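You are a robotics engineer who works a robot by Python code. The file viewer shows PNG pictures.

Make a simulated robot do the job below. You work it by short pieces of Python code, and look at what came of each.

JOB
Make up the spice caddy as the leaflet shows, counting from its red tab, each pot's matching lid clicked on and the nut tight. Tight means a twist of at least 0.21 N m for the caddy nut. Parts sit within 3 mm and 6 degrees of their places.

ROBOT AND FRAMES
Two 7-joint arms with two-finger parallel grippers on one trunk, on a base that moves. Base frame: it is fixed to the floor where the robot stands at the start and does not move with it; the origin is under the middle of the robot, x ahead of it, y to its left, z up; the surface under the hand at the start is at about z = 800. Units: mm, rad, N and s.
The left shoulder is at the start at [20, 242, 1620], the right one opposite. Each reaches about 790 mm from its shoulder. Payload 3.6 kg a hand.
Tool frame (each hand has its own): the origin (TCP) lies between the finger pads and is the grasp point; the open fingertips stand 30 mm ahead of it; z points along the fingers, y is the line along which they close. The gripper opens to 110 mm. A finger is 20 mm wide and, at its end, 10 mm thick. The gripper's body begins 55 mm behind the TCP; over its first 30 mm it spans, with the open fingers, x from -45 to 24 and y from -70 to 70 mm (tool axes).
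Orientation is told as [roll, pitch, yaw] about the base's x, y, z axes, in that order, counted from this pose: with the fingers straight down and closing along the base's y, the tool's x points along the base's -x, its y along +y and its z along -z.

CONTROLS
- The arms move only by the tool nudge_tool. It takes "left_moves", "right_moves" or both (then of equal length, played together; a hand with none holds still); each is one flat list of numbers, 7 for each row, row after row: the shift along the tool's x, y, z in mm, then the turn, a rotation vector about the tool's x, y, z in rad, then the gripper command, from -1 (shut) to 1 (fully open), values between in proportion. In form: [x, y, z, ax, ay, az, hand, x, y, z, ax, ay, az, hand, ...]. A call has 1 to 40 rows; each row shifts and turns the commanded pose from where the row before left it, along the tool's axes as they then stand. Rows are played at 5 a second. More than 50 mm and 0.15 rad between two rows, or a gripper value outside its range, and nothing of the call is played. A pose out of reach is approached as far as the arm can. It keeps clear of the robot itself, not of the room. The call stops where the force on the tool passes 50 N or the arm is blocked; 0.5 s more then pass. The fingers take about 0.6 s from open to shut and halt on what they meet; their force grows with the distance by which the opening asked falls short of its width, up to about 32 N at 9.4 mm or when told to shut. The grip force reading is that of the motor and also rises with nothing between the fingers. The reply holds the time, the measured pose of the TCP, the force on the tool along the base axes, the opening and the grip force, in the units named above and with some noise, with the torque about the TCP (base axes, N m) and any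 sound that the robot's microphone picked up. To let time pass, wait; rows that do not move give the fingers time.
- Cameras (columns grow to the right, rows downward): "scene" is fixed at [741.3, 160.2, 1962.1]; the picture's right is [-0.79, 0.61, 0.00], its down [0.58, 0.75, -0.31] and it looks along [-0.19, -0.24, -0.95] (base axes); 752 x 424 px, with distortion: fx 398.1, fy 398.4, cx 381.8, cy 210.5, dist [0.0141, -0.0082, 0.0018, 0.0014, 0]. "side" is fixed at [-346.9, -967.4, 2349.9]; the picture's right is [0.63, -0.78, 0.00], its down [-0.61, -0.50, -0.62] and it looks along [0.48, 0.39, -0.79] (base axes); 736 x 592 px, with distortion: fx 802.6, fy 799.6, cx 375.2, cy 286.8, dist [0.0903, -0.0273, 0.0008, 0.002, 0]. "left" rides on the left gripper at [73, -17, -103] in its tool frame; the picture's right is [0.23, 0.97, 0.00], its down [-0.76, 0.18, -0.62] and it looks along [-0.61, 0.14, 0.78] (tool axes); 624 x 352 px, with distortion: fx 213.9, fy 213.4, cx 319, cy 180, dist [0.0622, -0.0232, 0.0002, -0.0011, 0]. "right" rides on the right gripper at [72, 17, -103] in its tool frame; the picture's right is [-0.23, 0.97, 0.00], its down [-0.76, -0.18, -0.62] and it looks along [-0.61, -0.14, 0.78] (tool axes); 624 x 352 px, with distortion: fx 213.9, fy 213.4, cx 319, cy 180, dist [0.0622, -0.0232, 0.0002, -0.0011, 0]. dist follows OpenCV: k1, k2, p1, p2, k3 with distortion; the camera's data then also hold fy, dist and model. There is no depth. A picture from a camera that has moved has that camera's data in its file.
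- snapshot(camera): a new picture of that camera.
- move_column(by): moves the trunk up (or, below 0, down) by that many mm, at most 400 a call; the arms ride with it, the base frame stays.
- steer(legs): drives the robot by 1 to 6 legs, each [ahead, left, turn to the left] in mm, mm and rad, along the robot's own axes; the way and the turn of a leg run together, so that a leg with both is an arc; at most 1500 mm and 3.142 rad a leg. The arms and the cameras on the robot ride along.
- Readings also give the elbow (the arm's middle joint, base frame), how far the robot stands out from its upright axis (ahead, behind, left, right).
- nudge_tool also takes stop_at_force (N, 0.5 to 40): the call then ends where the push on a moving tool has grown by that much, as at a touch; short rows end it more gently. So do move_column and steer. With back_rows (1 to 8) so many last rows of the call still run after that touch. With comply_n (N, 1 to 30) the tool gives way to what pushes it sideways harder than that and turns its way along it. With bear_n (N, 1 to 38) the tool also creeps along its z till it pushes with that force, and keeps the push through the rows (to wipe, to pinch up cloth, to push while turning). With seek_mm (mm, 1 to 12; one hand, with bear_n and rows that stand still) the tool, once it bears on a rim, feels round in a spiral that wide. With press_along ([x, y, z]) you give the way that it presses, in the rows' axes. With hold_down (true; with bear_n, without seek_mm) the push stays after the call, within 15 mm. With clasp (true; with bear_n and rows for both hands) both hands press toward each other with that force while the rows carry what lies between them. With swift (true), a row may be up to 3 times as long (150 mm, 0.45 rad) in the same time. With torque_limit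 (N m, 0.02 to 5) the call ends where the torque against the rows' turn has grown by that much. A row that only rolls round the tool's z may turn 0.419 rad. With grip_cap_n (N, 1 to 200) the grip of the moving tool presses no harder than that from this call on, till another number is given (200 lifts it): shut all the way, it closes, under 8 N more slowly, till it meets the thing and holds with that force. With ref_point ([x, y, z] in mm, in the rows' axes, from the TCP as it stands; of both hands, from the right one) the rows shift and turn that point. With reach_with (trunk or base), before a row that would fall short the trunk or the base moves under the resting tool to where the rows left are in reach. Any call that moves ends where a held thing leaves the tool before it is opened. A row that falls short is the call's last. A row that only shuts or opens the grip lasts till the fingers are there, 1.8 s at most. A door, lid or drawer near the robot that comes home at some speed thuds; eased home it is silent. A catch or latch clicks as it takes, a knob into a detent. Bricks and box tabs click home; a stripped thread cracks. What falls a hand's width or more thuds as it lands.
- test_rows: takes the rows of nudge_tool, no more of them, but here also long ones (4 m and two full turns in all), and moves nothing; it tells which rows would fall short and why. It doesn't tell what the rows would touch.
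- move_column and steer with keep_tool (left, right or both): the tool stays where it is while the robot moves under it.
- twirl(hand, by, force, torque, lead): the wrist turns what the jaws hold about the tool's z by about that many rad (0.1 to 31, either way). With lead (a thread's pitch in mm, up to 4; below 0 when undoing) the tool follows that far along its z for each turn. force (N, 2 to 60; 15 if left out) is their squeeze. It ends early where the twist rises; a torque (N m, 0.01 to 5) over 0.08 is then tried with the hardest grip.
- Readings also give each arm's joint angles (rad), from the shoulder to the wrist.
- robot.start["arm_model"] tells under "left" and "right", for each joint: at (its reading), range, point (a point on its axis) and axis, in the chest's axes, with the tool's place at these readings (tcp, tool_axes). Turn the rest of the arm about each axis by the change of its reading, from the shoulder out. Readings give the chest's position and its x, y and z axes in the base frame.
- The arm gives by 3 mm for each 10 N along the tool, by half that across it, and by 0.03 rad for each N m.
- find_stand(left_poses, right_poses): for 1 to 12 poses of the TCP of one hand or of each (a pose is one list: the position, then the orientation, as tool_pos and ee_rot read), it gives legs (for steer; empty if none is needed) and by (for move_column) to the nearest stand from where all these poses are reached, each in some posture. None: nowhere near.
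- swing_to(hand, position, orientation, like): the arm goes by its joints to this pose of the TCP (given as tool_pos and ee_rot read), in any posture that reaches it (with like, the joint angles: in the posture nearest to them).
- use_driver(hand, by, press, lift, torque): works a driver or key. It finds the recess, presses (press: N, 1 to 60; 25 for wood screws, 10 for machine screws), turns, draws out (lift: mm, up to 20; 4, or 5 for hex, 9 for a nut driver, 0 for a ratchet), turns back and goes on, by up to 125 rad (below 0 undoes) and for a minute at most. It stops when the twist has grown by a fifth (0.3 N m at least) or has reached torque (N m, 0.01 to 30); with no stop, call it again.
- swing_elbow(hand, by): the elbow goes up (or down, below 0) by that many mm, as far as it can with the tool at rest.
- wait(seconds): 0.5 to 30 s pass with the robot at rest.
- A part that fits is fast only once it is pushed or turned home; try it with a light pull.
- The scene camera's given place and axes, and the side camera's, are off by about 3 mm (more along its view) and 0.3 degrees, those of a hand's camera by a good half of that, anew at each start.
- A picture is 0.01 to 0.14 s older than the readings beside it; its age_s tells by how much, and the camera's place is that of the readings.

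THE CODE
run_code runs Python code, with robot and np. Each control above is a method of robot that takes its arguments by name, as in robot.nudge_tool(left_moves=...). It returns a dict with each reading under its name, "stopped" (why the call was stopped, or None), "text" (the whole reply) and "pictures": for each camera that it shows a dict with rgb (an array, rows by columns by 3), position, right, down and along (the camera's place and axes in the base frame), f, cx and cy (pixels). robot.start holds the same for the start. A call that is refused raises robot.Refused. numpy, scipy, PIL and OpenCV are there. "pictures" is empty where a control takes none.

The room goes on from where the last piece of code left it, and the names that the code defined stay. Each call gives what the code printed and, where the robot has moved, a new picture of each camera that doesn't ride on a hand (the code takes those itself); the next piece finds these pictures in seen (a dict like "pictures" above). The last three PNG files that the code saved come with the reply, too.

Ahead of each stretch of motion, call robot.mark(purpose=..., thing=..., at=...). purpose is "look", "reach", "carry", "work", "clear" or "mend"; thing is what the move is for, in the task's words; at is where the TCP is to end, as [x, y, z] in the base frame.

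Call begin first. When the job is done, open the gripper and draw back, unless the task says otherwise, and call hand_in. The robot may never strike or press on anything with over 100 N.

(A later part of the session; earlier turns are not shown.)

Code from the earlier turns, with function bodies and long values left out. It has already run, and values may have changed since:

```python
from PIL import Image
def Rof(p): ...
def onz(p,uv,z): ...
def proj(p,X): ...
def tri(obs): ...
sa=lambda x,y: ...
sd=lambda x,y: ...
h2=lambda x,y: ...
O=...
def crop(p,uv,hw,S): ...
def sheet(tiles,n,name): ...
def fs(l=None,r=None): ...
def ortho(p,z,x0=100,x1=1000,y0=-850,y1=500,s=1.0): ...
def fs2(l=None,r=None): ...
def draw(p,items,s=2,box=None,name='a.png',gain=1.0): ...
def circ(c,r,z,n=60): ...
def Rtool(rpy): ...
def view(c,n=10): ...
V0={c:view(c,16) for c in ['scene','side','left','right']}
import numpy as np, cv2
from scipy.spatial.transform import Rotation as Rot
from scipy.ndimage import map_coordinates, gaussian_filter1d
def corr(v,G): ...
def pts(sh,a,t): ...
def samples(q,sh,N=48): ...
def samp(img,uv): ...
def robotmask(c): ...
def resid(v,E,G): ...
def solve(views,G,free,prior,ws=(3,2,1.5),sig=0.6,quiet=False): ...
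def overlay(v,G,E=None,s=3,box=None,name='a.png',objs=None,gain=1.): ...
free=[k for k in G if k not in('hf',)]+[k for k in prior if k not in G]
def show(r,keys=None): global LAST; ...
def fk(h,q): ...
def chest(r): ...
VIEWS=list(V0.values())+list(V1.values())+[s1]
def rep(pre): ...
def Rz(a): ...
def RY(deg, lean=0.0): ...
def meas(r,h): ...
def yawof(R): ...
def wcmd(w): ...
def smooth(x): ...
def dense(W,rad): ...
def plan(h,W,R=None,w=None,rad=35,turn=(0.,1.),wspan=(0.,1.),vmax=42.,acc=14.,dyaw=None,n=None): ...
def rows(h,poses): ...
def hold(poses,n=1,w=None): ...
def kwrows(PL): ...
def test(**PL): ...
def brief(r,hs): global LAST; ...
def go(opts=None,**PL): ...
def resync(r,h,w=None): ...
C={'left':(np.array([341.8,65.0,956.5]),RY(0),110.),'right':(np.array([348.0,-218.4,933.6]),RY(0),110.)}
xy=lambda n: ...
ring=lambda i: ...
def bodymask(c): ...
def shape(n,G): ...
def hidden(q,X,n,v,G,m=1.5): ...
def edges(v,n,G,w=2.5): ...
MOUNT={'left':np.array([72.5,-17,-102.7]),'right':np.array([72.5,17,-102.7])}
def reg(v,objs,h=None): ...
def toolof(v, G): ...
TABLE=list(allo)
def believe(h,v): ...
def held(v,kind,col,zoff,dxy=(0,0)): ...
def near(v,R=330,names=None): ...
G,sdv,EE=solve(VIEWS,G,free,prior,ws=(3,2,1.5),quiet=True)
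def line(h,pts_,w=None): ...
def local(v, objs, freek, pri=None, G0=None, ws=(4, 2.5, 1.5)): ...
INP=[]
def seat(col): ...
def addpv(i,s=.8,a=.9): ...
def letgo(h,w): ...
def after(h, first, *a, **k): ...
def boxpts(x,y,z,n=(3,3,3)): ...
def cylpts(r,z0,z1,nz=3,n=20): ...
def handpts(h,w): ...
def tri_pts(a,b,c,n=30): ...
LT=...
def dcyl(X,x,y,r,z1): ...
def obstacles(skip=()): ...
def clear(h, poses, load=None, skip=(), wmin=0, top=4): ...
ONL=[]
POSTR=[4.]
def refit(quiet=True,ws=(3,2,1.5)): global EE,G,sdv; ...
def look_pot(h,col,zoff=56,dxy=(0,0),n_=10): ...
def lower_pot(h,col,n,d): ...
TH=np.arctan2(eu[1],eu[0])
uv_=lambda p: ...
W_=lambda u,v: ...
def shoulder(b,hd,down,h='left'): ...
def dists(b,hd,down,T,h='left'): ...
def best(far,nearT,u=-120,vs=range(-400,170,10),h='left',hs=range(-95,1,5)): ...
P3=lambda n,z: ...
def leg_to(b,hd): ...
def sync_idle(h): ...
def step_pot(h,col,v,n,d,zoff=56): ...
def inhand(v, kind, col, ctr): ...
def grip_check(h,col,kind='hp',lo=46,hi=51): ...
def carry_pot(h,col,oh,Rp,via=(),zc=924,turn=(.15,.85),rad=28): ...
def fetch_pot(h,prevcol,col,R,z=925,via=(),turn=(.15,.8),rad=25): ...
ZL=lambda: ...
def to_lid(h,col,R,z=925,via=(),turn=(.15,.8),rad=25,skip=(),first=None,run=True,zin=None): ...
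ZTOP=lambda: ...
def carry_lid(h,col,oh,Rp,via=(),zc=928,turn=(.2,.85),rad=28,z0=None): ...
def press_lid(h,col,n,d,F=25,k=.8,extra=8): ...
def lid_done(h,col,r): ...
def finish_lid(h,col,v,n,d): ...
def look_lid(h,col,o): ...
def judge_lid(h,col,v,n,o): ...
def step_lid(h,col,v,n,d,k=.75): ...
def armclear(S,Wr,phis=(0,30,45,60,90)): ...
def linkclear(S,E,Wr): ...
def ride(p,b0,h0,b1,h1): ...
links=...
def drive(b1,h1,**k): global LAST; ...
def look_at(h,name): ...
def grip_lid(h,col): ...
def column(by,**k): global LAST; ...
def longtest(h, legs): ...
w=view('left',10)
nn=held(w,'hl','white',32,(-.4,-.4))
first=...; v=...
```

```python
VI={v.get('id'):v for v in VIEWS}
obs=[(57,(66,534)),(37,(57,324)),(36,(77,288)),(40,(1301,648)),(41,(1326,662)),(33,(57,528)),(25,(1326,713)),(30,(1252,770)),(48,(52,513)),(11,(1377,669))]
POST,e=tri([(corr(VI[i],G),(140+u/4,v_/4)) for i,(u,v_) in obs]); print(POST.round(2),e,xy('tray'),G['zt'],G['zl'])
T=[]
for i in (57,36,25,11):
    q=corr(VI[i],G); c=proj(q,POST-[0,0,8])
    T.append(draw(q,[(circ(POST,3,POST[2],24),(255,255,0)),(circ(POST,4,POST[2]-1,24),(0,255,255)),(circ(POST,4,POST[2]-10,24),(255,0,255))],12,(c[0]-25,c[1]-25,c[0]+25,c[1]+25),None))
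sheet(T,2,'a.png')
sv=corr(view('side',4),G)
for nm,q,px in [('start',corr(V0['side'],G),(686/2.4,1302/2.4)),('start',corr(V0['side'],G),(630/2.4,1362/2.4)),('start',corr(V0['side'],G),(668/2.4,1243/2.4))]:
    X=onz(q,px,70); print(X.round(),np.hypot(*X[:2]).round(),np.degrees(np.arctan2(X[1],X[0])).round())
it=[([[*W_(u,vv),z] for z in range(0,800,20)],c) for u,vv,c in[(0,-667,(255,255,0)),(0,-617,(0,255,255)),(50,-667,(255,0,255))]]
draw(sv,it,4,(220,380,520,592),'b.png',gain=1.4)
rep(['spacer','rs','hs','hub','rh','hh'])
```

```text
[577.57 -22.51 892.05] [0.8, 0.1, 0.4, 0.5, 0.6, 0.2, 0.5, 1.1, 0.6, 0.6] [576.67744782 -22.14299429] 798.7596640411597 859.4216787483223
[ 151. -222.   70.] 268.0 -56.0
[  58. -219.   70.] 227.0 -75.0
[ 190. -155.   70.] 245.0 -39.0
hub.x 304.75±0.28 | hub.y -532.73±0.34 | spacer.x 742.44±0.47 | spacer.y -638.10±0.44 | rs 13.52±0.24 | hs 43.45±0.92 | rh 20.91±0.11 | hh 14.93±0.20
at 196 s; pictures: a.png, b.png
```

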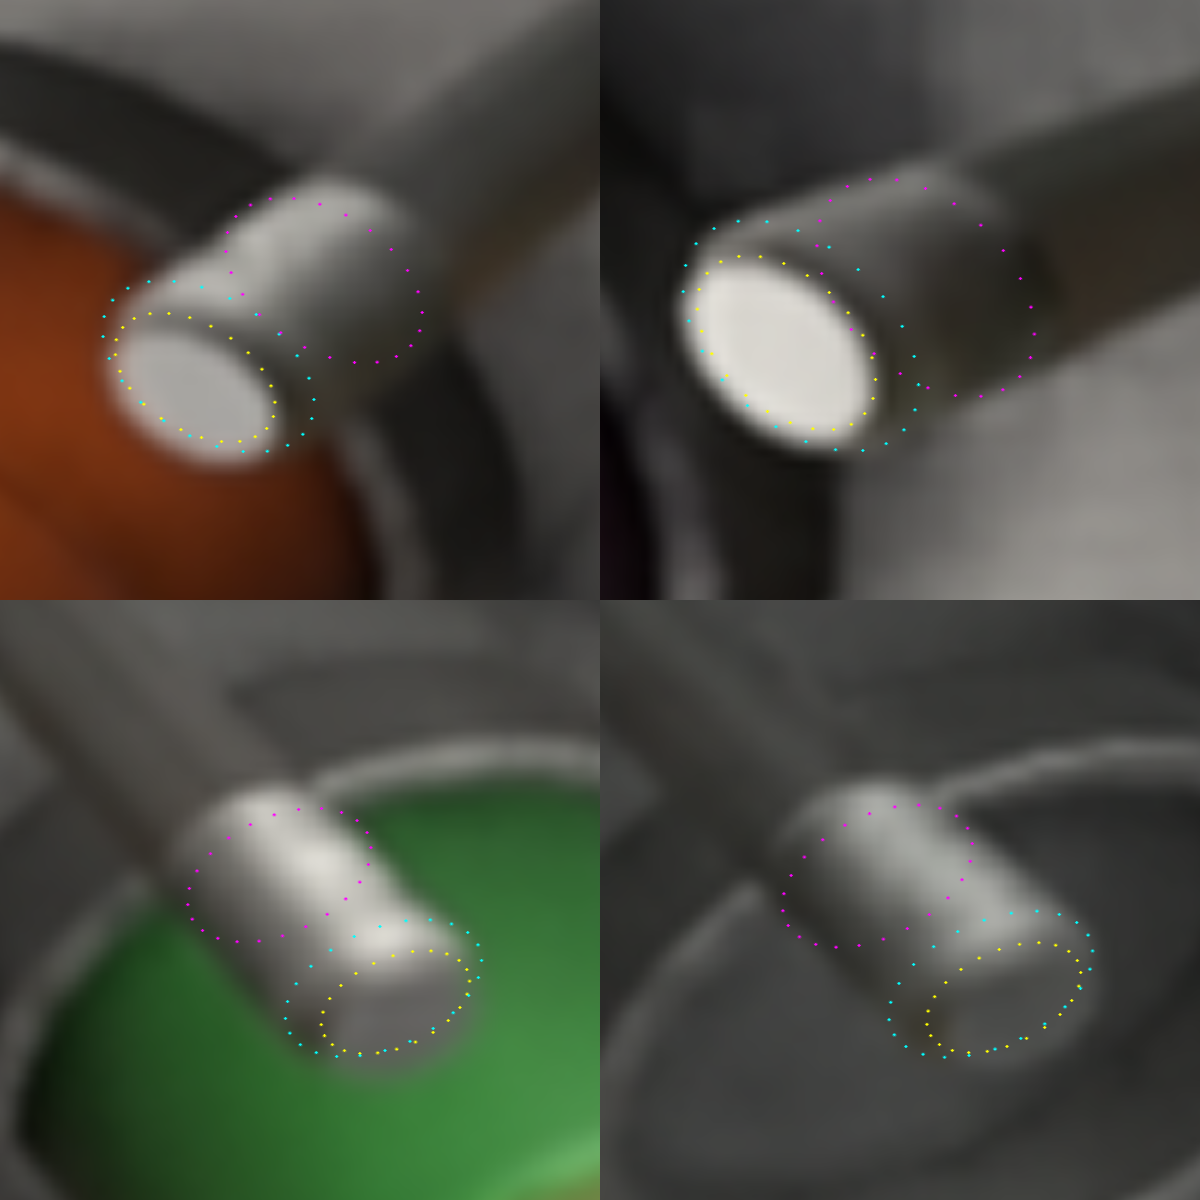

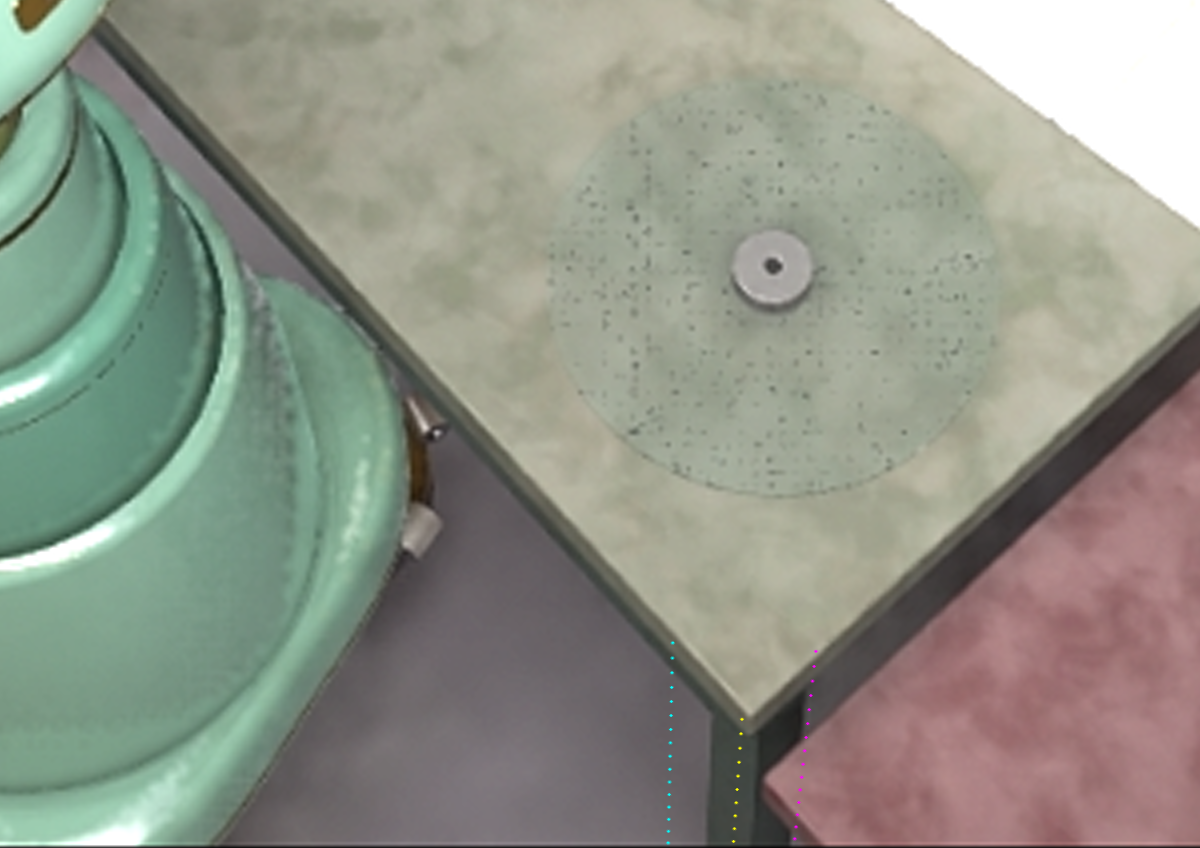

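```python
for v_ in VIEWS:
    if 'spacer' in v_['objs']: v_['objs'].remove('spacer')
for k in('spacer.x','spacer.y','hs','rs'): free.remove(k)
X,e=tri([(corr(V0[c],G),uv) for c,uv in O['spacer'].items()]); print(X,e)
G['spacer.x'],G['spacer.y']=X[:2]; G['hs']=X[2]-G['zt']; G['rs']=13.
def obstacles(skip=()):
    o={n:(*shape(n,G)[:3],shape(n,G)[4]) for n in TABLE+INP+ONL if n not in skip}
    o['post']=(POST[0],POST[1],POSTR[0],893.)
    o['tray']=(G['tray.x'],G['tray.y'],127,G['zt']+27)
    return {k:x for k,x in o.items() if k not in skip}
bx,by_,bh=LAST['robot x, y, heading']; b0=np.array([bx,by_]); BA2=(b0.copy(),bh); b1=W_(-120,-370); h1=TH+np.radians(-90)
pre=ride([*xy('spacer'),903],b1,h1,b0,bh); print(pre,np.degrees(h1-bh))
t=C['left'][0][:2]
p=after('left',first,[[*t,912],[pre[0],pre[1],903]],RY(-45-np.degrees(h1-bh)),56,turn=(.18,.95),wspan=(.3,.9),rad=22)
def sweep(L,b0,bh,b1,h1):
    leg=leg_to(b1,h1); o=[]
    for f in np.linspace(.1,1,10):
        th=leg[2]*f; Vm=np.array([[np.sin(th),-(1-np.cos(th))],[1-np.cos(th),np.sin(th)]])/th
        b=b0+Rz(bh)[:2,:2]@Vm@(np.array(leg[:2])*f)
        hp=C['left'][0]+np.vstack(list(handpts('left',60).values()))@C['left'][1].T
        hp=np.c_[(hp[:,:2]-b0)@Rz(th)[:2,:2].T+b,hp[:,2]]
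        o.append((round(linkclear(*[ride(x,b0,bh,b,bh+th) for x in L])),round(LT.query(hp)[0].min()),round(uv_(b)[0])))
    return o
if test(left=p) and clear('left',p,skip=['onl_red'],wmin=49)>5:
    robot.mark(purpose='reach',thing='spacer',at=[*xy('spacer'),866])
    r=go(left=p); print(sweep(links(r),b0,bh,b1,h1))
```

```text
[ 741.18432401 -637.31038426  856.32888991] [0.1, 0.1]
[ 836.87285157 -176.62309973  903.        ] -17.861892484739187
test {'left': 13} every row is in reach
clearance [(('finger', 'tray'), (17.7, 1)), (('finger', 'onl_yellow'), (19.5, 7)), (('finger', 'onl_green'), (24.8, 1)), (('finger', 'post'), (32.4, 3))]
left: pos [ 837.1 -175.8  904. ] err [0.2 0.8 1. ] rot err [ 3.  1. -1.] yaw -27.2 F [0.5, -0.1, -0.6] T [0.02, -0.02, 0.03] w 56.2 gf 0.1 elbow [577.9, -63.5, 1151.1] q [-0.12, 0.867, 0.696, 0.881, 1.29, -1.733, 0.534]
t 199.6 chest [87.3, -125.5, 1342.2] stopped None ["left joints allow a turn about the tool's z of: [3.491, -3.316]"]
[(150, 145, -115), (117, 128, -112), (88, 122, -111), (64, 117, -110), (49, 112, -110), (46, 105, -110), (45, 97, -112), (44, 88, -114), (42, 78, -116), (42, 67, -120)]
at 200 s; pictures: scene, side
```

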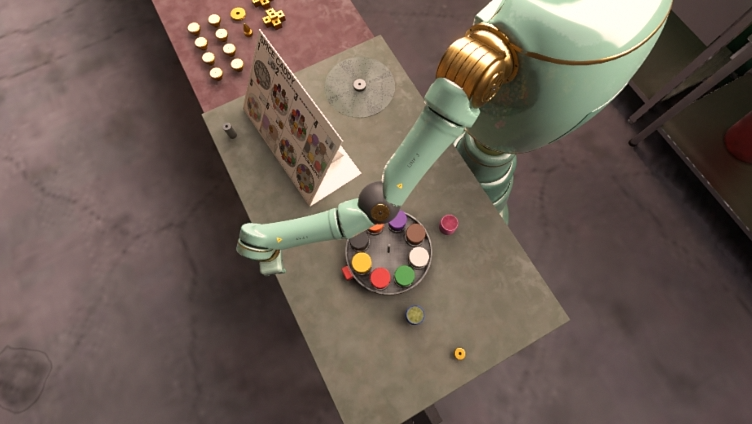

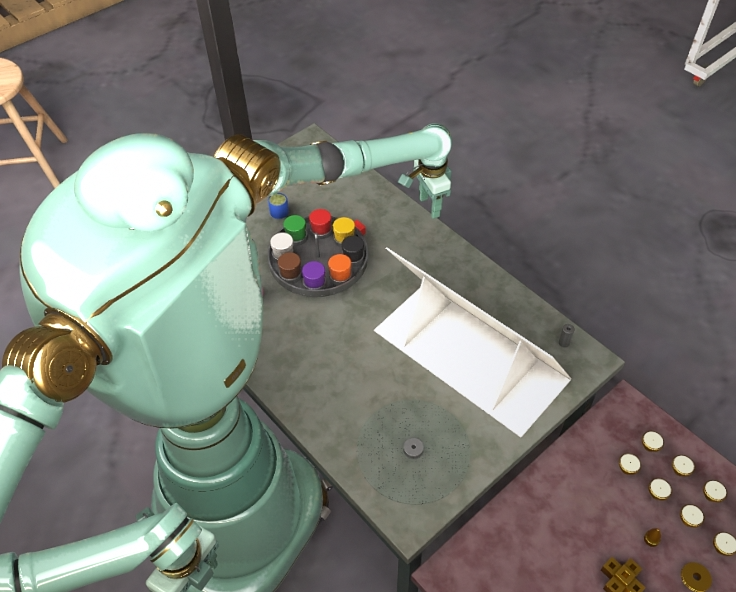

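```python
b1=W_(-122,-370)
r=drive(b1,h1); print(linkclear(*links(r)))
v=view('left',12); reg(v,[]); 
q=corr(v,G); S_=xy('spacer')
draw(q,[(circ(S_,13,G['zt']+G['hs'],40),(0,255,255)),(circ(S_,13,G['zt'],40),(255,255,0)),(circ(S_,4.5,G['zt']+G['hs'],20),(0,255,255))],9,(250,60,390,180),'a.png',gain=1.5)
Image.fromarray(v['rgb']).resize((1248,704),Image.LANCZOS).save('b.png')
```

```text
left: pos [ 737.4 -637.3  902.7] err [0. 0. 0.] rot err [-0. -1. -0.] yaw -45.1 F [-0.1, -0.7, -1.2] T [0.0, 0.01, -0.01] w 56.2 gf 0.0 elbow [521.2, -448.4, 1154.6] q [-0.124, 0.866, 0.698, 0.883, 1.288, -1.73, 0.532]
t 202.7 chest [40.2, -358.8, 1342.3] stopped None []
base [43.6, -342.2, -1.738] [-122. -366.] rel -90.4 right [-333.6, -583.8, 1019.1] stands [355.0, 300.0, 790.0, 608.0]
41.65028691482259
at 203 s; pictures: scene, side, a.png, b.png
```

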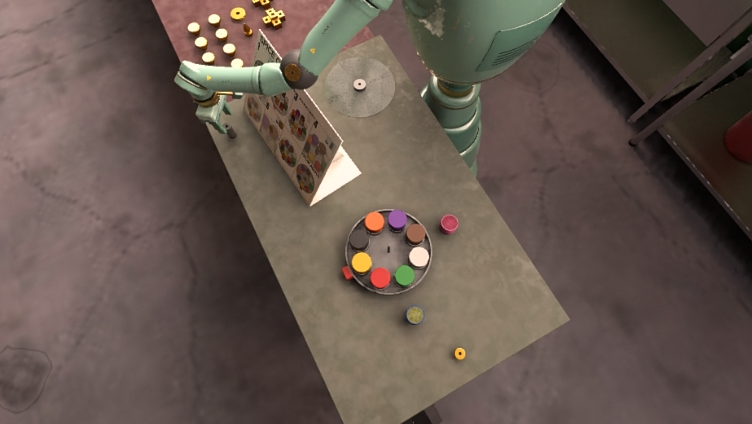

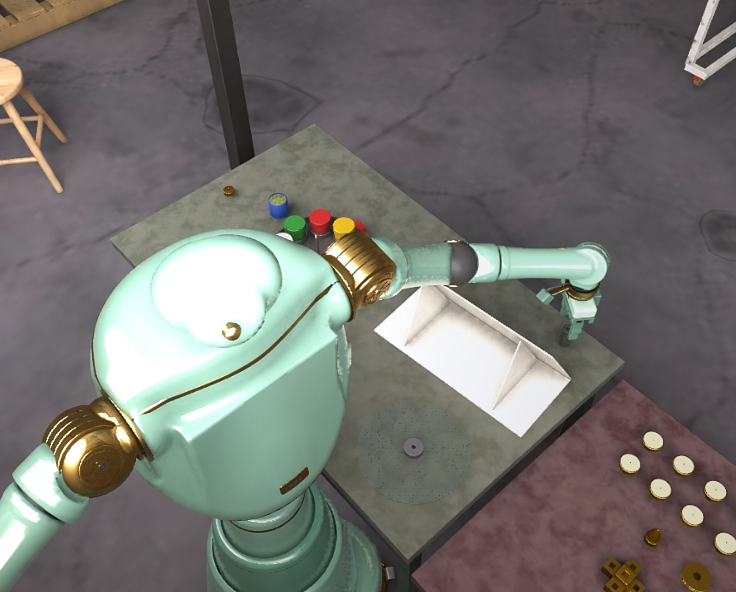

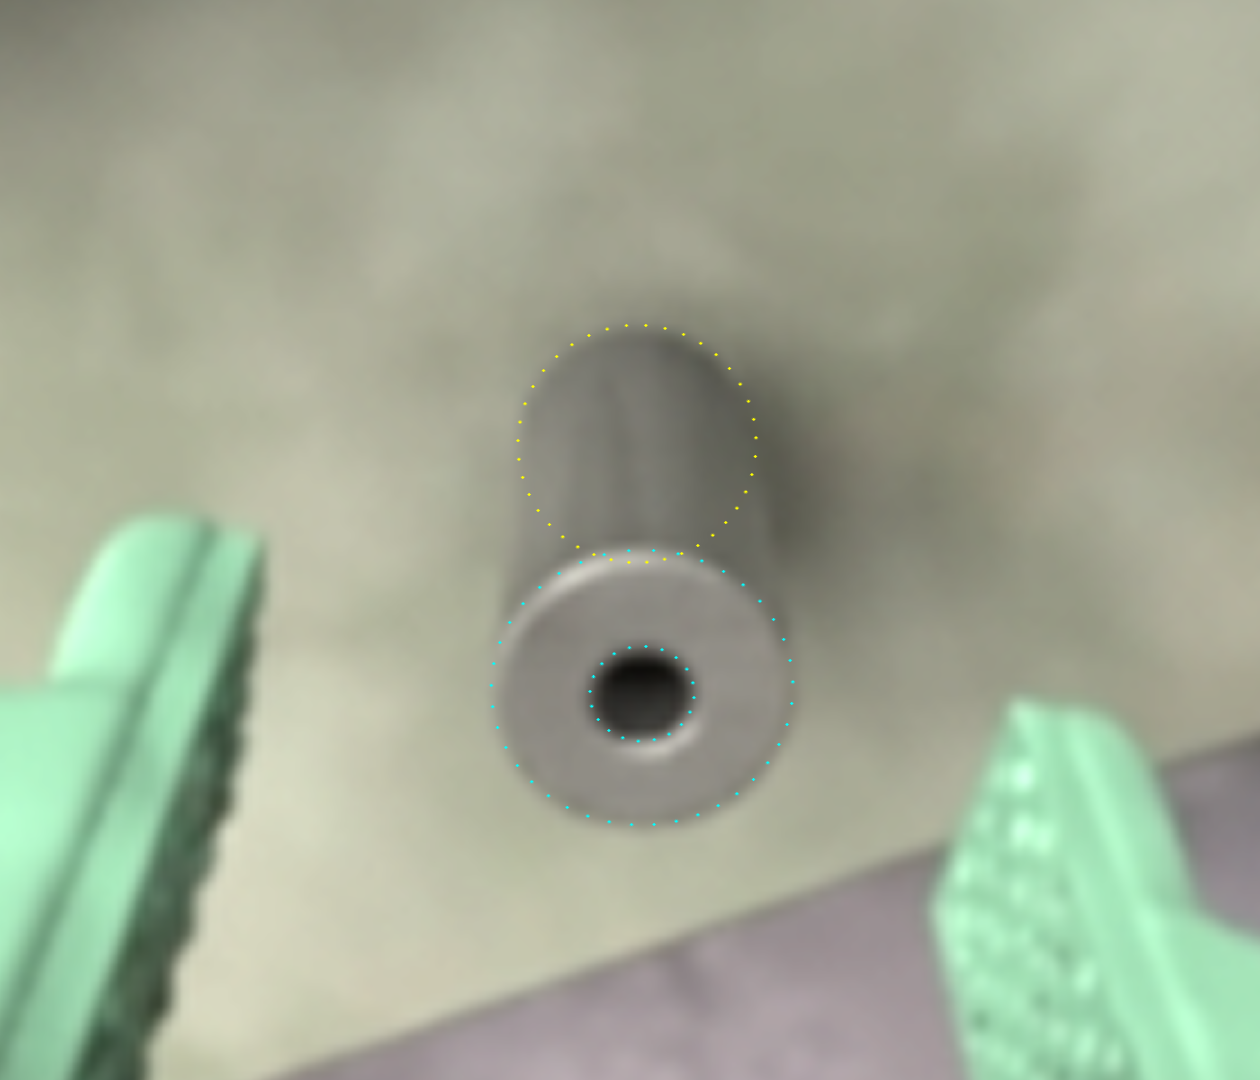

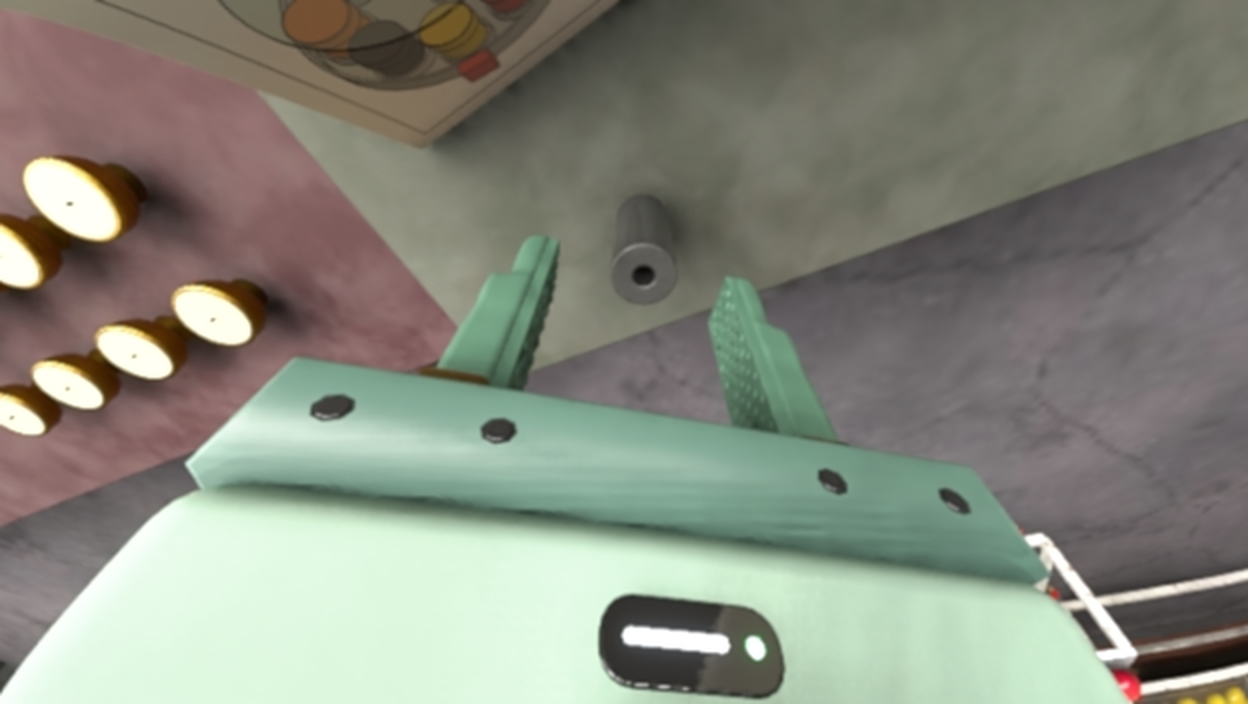

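```python
S_=onz(q,(250+643/9,60+693/9),G['zt']+G['hs'])[:2]; believe('left',v); print(S_,C['left'][0])
G['spacer.x'],G['spacer.y']=S_
p=hold(plan('left',[[*S_,882],[*S_,864]],acc=8,rad=8),1,15)
if test(left=p):
    r=go(left=p); print(linkclear(*links(r)))
    vs=view('left',12); reg(vs,[]); q=corr(vs,G)
    draw(q,[(circ(S_,13,G['zt']+G['hs'],40),(0,255,255)),(circ(S_,13,G['zt'],40),(255,255,0)),(circ(S_,4.5,G['zt']+G['hs'],20),(0,255,255))],9,(250,80,390,200),'a.png',gain=1.5)
    if 22<r['left_grip_width']<28:
        TABLE.remove('spacer'); ZS0=r['left_tool_pos'][2]
        robot.mark(purpose='carry',thing='spacer',at=[*POST[:2],872])
        r=go(left=plan('left',[[*S_,898]]))
        bx,by_,bh=r['robot x, y, heading']; b0=np.array([bx,by_]); b1=W_(-120,-130); h1=TH+np.radians(-63)
        print(sweep(links(r),b0,bh,b1,h1))
```

```text
[ 741.1665235  -637.15314369] [ 736.12893084 -636.40929941  903.78960268]
test {'left': 6} every row is in reach
left: pos [ 741.5 -636.6  863.4] err [ 0.3  0.6 -0.6] rot err [ 1.  1. -0.] yaw -45.1 F [-0.5, 0.9, 0.6] T [-0.02, -0.02, 0.05] w 24.3 gf 30.0 elbow [518.8, -480.3, 1158.0] q [0.033, 0.883, 0.585, 0.609, 1.19, -1.531, 0.344]
t 204.8 chest [40.5, -359.3, 1343.3] stopped None ["left joints allow a turn about the tool's z of: [3.316, -2.793]"]
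45.759798533043906
left: pos [ 741.8 -636.   899. ] err [0.6 1.2 1. ] rot err [ 1.  1. -0.] yaw -45.1 F [0.0, 0.6, 0.1] T [-0.01, 0.01, 0.0] w 24.3 gf 30.6 elbow [524.5, -458.0, 1154.3] q [-0.089, 0.88, 0.677, 0.819, 1.271, -1.695, 0.487]
t 206.0 chest [40.6, -359.2, 1343.3] stopped None ["left joints allow a turn about the tool's z of: [3.491, -2.618]"]
[(46, 80, -117), (48, 94, -113), (50, 105, -110), (52, 115, -108), (64, 122, -107), (92, 127, -107), (127, 142, -109), (167, 169, -111), (209, 199, -115), (252, 234, -120)]
at 206 s; pictures: scene, side, a.png
```

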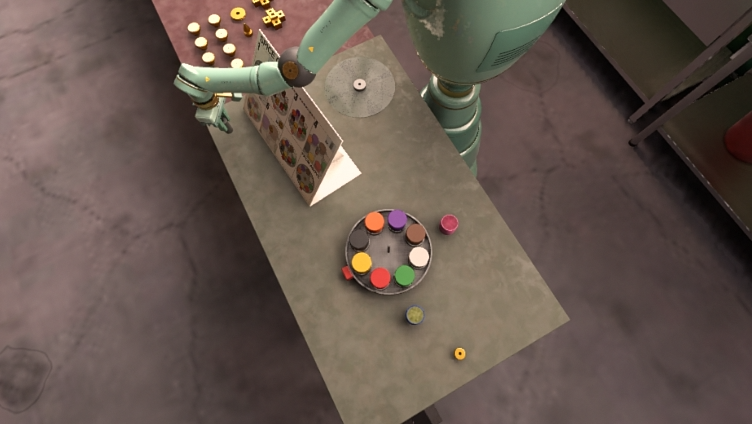

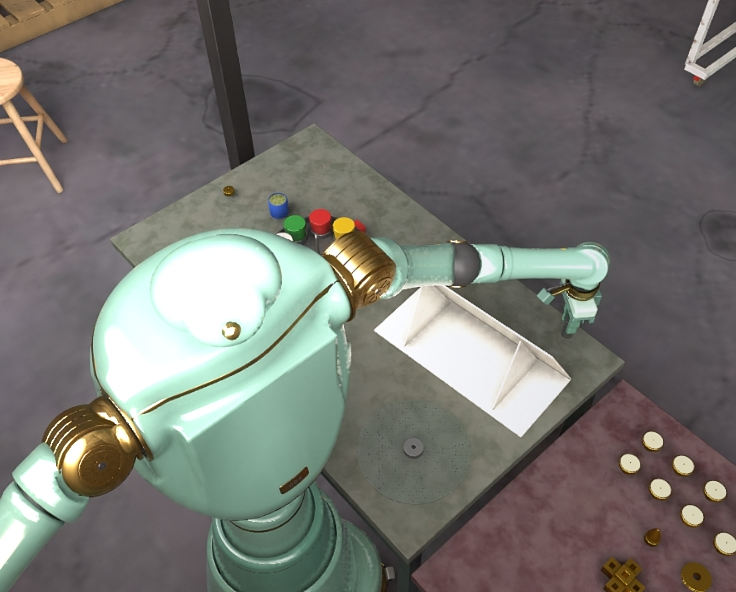

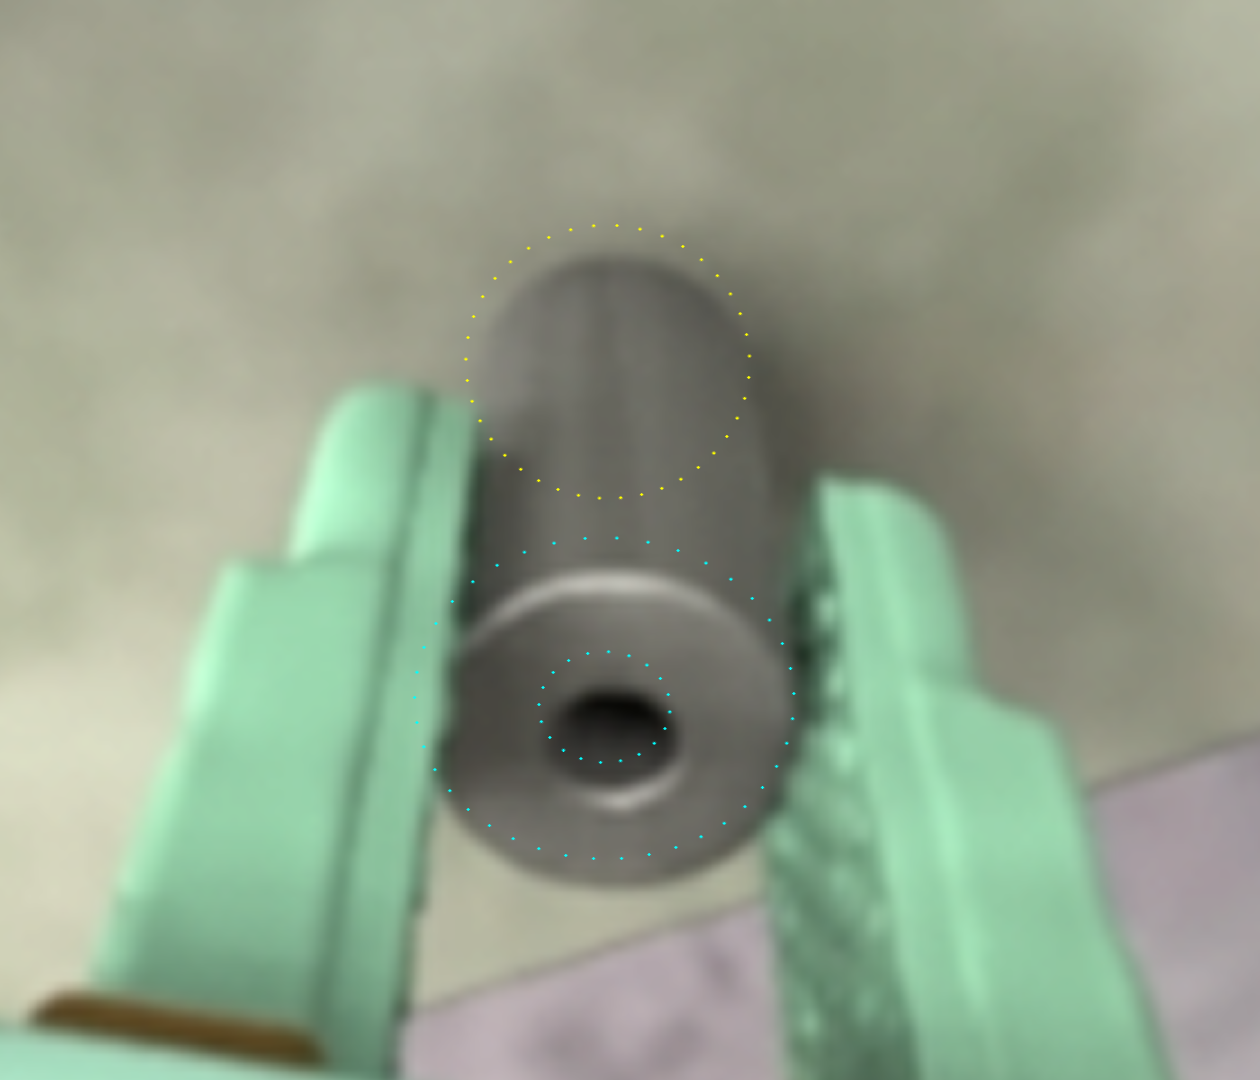

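```python
b1=W_(-126,-130)
r=drive(b1,h1)
# exact mount of the left camera in tool axes, as the mean over all pictures
LV=[x for x in VIEWS if x['cam']=='left' and 'read' in x]
Rm=Rot.from_matrix([x['read'][1].T@Rof(x).T for x in LV]).mean().as_matrix(); pm=np.mean([x['read'][1].T@(x['position']-x['read'][0]) for x in LV],0)
print(pm.round(2),np.std([x['read'][1].T@(x['position']-x['read'][0]) for x in LV],0).round(2),Rm.round(3))
def toolcam(v):
    # the calibrated camera in the tool's own frame (free of pose noise)
    u={k:v[k] for k in('f','fy','cx','cy','dist','rgb','f32','cam')}; u['position']=MOUNT['left']; u['right'],u['down'],u['along']=Rm.T
    return corr(u,G)
qt=toolcam(vs); ztop=863.7-(G['zt']+G['hs']); zbot=863.7-G['zt']
top=onz(qt,(250+612/9,80+742/9),ztop); print('spacer top in tool',top.round(2),zbot)
draw(qt,[(circ(top,13,ztop,40),(0,255,255)),(circ(top,13,zbot,40),(255,255,0)),(circ(top,4.5,ztop,20),(0,255,255))],9,(250,80,390,200),'b.png',gain=1.5)
Rs=RY(-30); os_=np.array([top[0],0,zbot]); Tp=POST+[0,0,6]-Rs@os_
pc=plan('left',[[720,-40,Tp[2]+14],Tp+[0,0,16],Tp],Rs,rad=[70,14],turn=(0,.8))
test(left=pc); clear('left',pc,(13,zbot,8),wmin=25)
```

```text
left: pos [833.6 -49.  898.6] err [0. 0. 0.] rot err [ 4. -1.  0.] yaw -17.8 F [0.5, 0.3, -0.8] T [0.0, 0.01, -0.01] w 24.3 gf 31.1 elbow [558.1, 7.6, 1154.1] q [-0.086, 0.881, 0.675, 0.813, 1.269, -1.693, 0.485]
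t 208.2 chest [81.9, -124.6, 1343.2] stopped None []
base [72.7, -108.9, -1.263] [-131. -131.] rel -63.2 right [-146.5, -496.2, 1020.8] stands [354.0, 323.0, 796.0, 608.0]
[  72.48  -16.57 -102.27] [0.84 0.82 1.07] [[ 0.227 -0.761 -0.607]
 [ 0.974  0.177  0.142]
 [-0.    -0.623  0.782]]
spacer top in tool [-1.82 -0.21  7.37] 64.94033595884036
test {'left': 11} every row is in reach
clearance [(('load', 'post'), (8.8, 11)), (('finger', 'post'), (40.9, 11)), (('load', 'onl_yellow'), (44.4, 6)), (('load', 'onl_red'), (57.0, 7))]
at 208 s; pictures: scene, side, b.png
```

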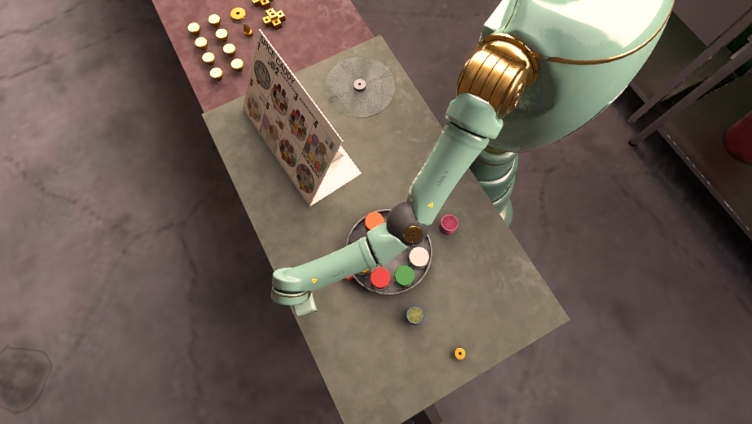

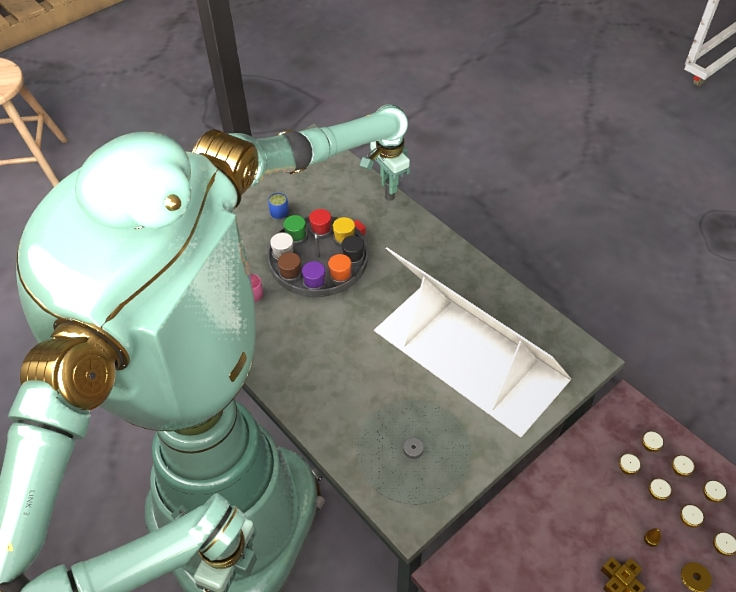

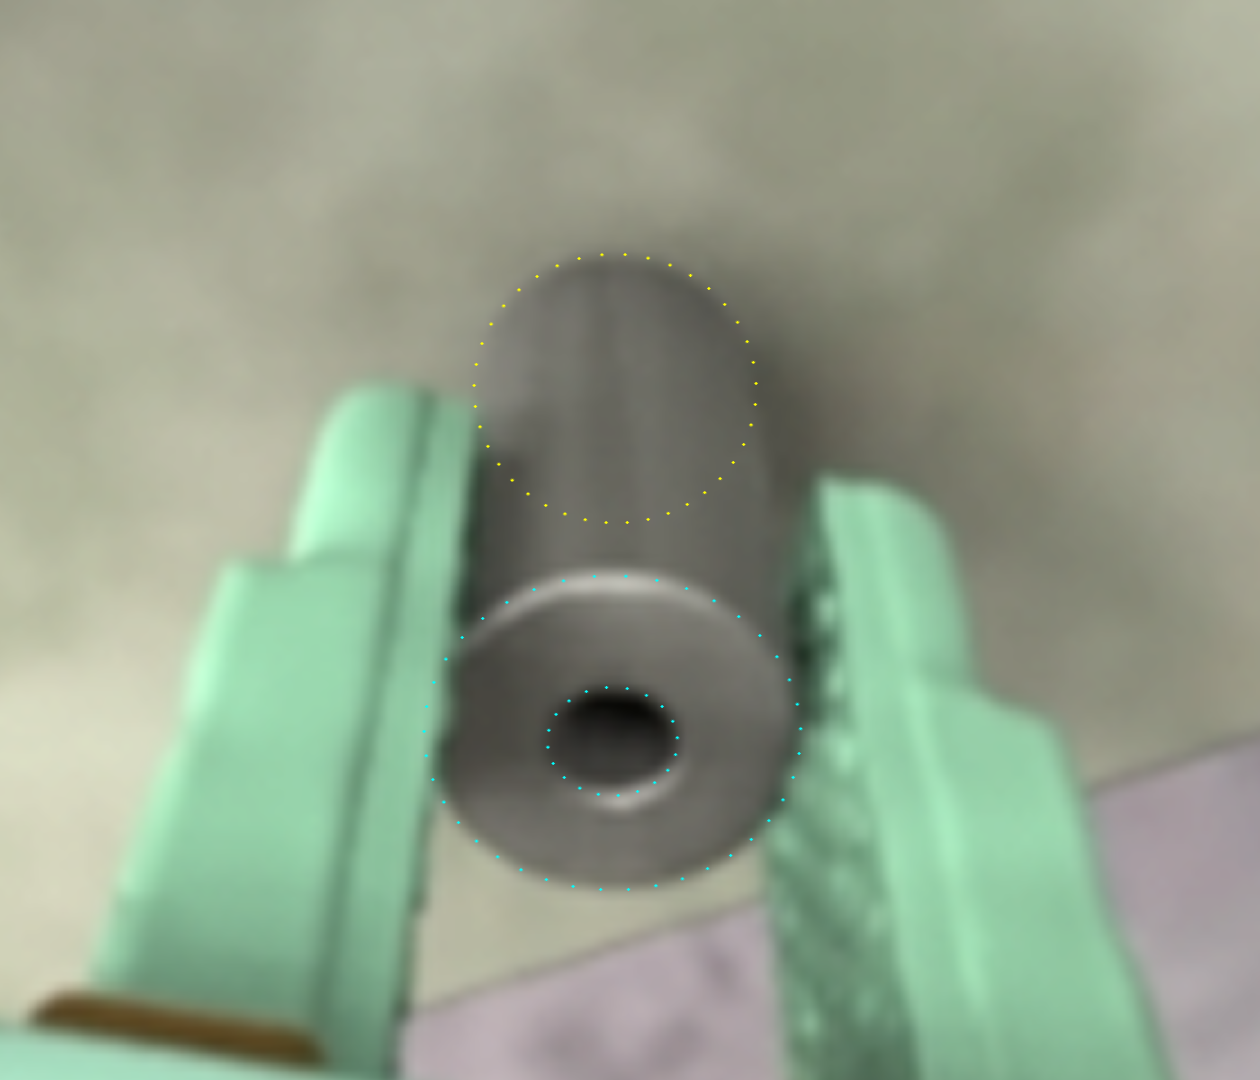

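```python
POST[2]=893.2; Tp=np.r_[577.0,-22.3,POST[2]+6]-Rs@os_
pc=plan('left',[[720,-40,Tp[2]+14],Tp+[0,0,16],Tp],Rs,rad=[70,14],turn=(0,.8))
robot.mark(purpose='carry',thing='spacer',at=[*POST[:2],872])
r=go(left=pc)
v=view('left',14); reg(v,ONL+['rim']+near(v)); refit(ws=(4,2,1.5)); print((toolof(v,G)-C['left'][0]).round(1),{e['n']:len(e['a']) for e in EE[-1]}); believe('left',v)
def post_lat(v,c,zs):
    # sideways offset (mm) of the post's shaft from c, seen from this picture, by mirror symmetry of its two edges
    q=corr(v,G); e=np.r_[c-q['position'][:2]]; e/=np.linalg.norm(e); lat=np.array([-e[1],e[0]])
    s=np.arange(-9,9.01,.1); X=np.array([[[*(c+lat*a),z] for a in s] for z in zs]); uv=proj(q,X.reshape(-1,3)).reshape(len(zs),len(s),2)
    I=samp(v['f32'],uv).mean(0); g=np.linalg.norm(gaussian_filter1d(I,3,axis=0,order=1),axis=1)
    a=s[(s>2.5)&(s<6)][g[(s>2.5)&(s<6)].argmax()]; b=s[(s<-2.5)&(s>-6)][g[(s<-2.5)&(s>-6)].argmax()]
    return lat,(a+b)/2,(a-b)/2,samp(v['f32'],uv)
VI={x.get('id'):x for x in VIEWS}; c0=np.array([577.,-22.3]); A=[];b=[];T=[]
for i in (11,15,16,21,25,26,29,30,33,36,37,40,41,44,45,48,52,53,56,57,v['id']):
    lat,o,rr,I=post_lat(VI[i],c0,np.arange(812,835,.5)); print(i,lat.round(2),round(o,2),round(rr,2),end=' | ')
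    T.append(cv2.resize(np.clip(post_lat(VI[i],c0,np.arange(896,800,-.25))[3]*1.5,0,255).astype(np.uint8),(120,400)))
    if 3.5<rr<4.7: A.append(lat); b.append(o)
sol=np.linalg.lstsq(np.array(A),np.array(b),rcond=None)[0]; print('\npost',c0+sol,(np.array(b)-np.array(A)@sol).round(1))
sheet(T,11,'b.png')
q=corr(v,G); B=toolof(v,G)+Rs@os_
draw(q,[(circ(B,13,B[2],40),(255,255,0)),([[*(c0+sol),z] for z in range(807,894,3)],(255,0,0))],6,(220,0,420,180),'a.png',gain=1.4)
```

```text
left: pos [575.  -22.4 964.3] err [-0.4 -1.   0.2] rot err [ 0. -1. -2.] yaw -30.1 F [0.5, -0.1, -0.6] T [-0.03, 0.02, 0.04] w 24.3 gf 30.9 elbow [354.2, 163.0, 1133.2] q [-0.808, 0.267, 0.942, 2.211, 1.525, -2.115, 0.965]
t 210.9 chest [82.1, -125.7, 1342.5] stopped None ["left joints allow a turn about the tool's z of: [4.014, -1.92]"]
[ 0.3 -0.7 -0.1] {'onl_orange': 33, 'onl_green': 36, 'onl_yellow': 17, 'onl_black': 12, 'onl_brown': 18, 'onl_white': 23, 'onl_purple': 26, 'onl_red': 29, 'rim': 17, 'pot_blue': 58}
11 [-0.64  0.77] -0.4 3.9 | 15 [ 0.99 -0.15] 0.7 3.8 | 16 [ 0.99 -0.12] 0.8 3.8 | 21 [0.24 0.97] 0.8 3.4 | 25 [-0.99  0.11] 0.6 5.4 | 26 [-1.    0.07] 0.55 5.45 | 29 [-0.73  0.68] 0.65 5.35 | 30 [-0.74  0.67] -0.7 3.9 | 33 [0.81 0.59] 0.8 3.7 | 36 [ 0.65 -0.76] 0.35 3.85 | 37 [ 0.67 -0.74] 0.55 3.85 | 40 [-1.    0.07] -1.0 3.8 | 41 [-1.    0.06] -0.95 3.85 | 44 [-0.52  0.86] 0.75 5.25 | 45 [-0.51  0.86] 0.75 5.25 | 48 [0.16 0.99] 0.8 3.3 | 52 [0.04 1.  ] -0.95 4.95 | 53 [0.03 1.  ] -0.9 5.0 | 56 [ 0.99 -0.16] 0.8 3.7 | 57 [ 0.99 -0.14] 0.85 3.75 | 60 [0.29 0.96] 0.1 4.3 | 
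post [577.84965394 -22.25333978] [ 0.1 -0.1 -0.  -0.1  0.1 -0.2  0.  -0.2 -0.1 -0.   0.  -0.2]
at 211 s; pictures: scene, side, b.png, a.png
```

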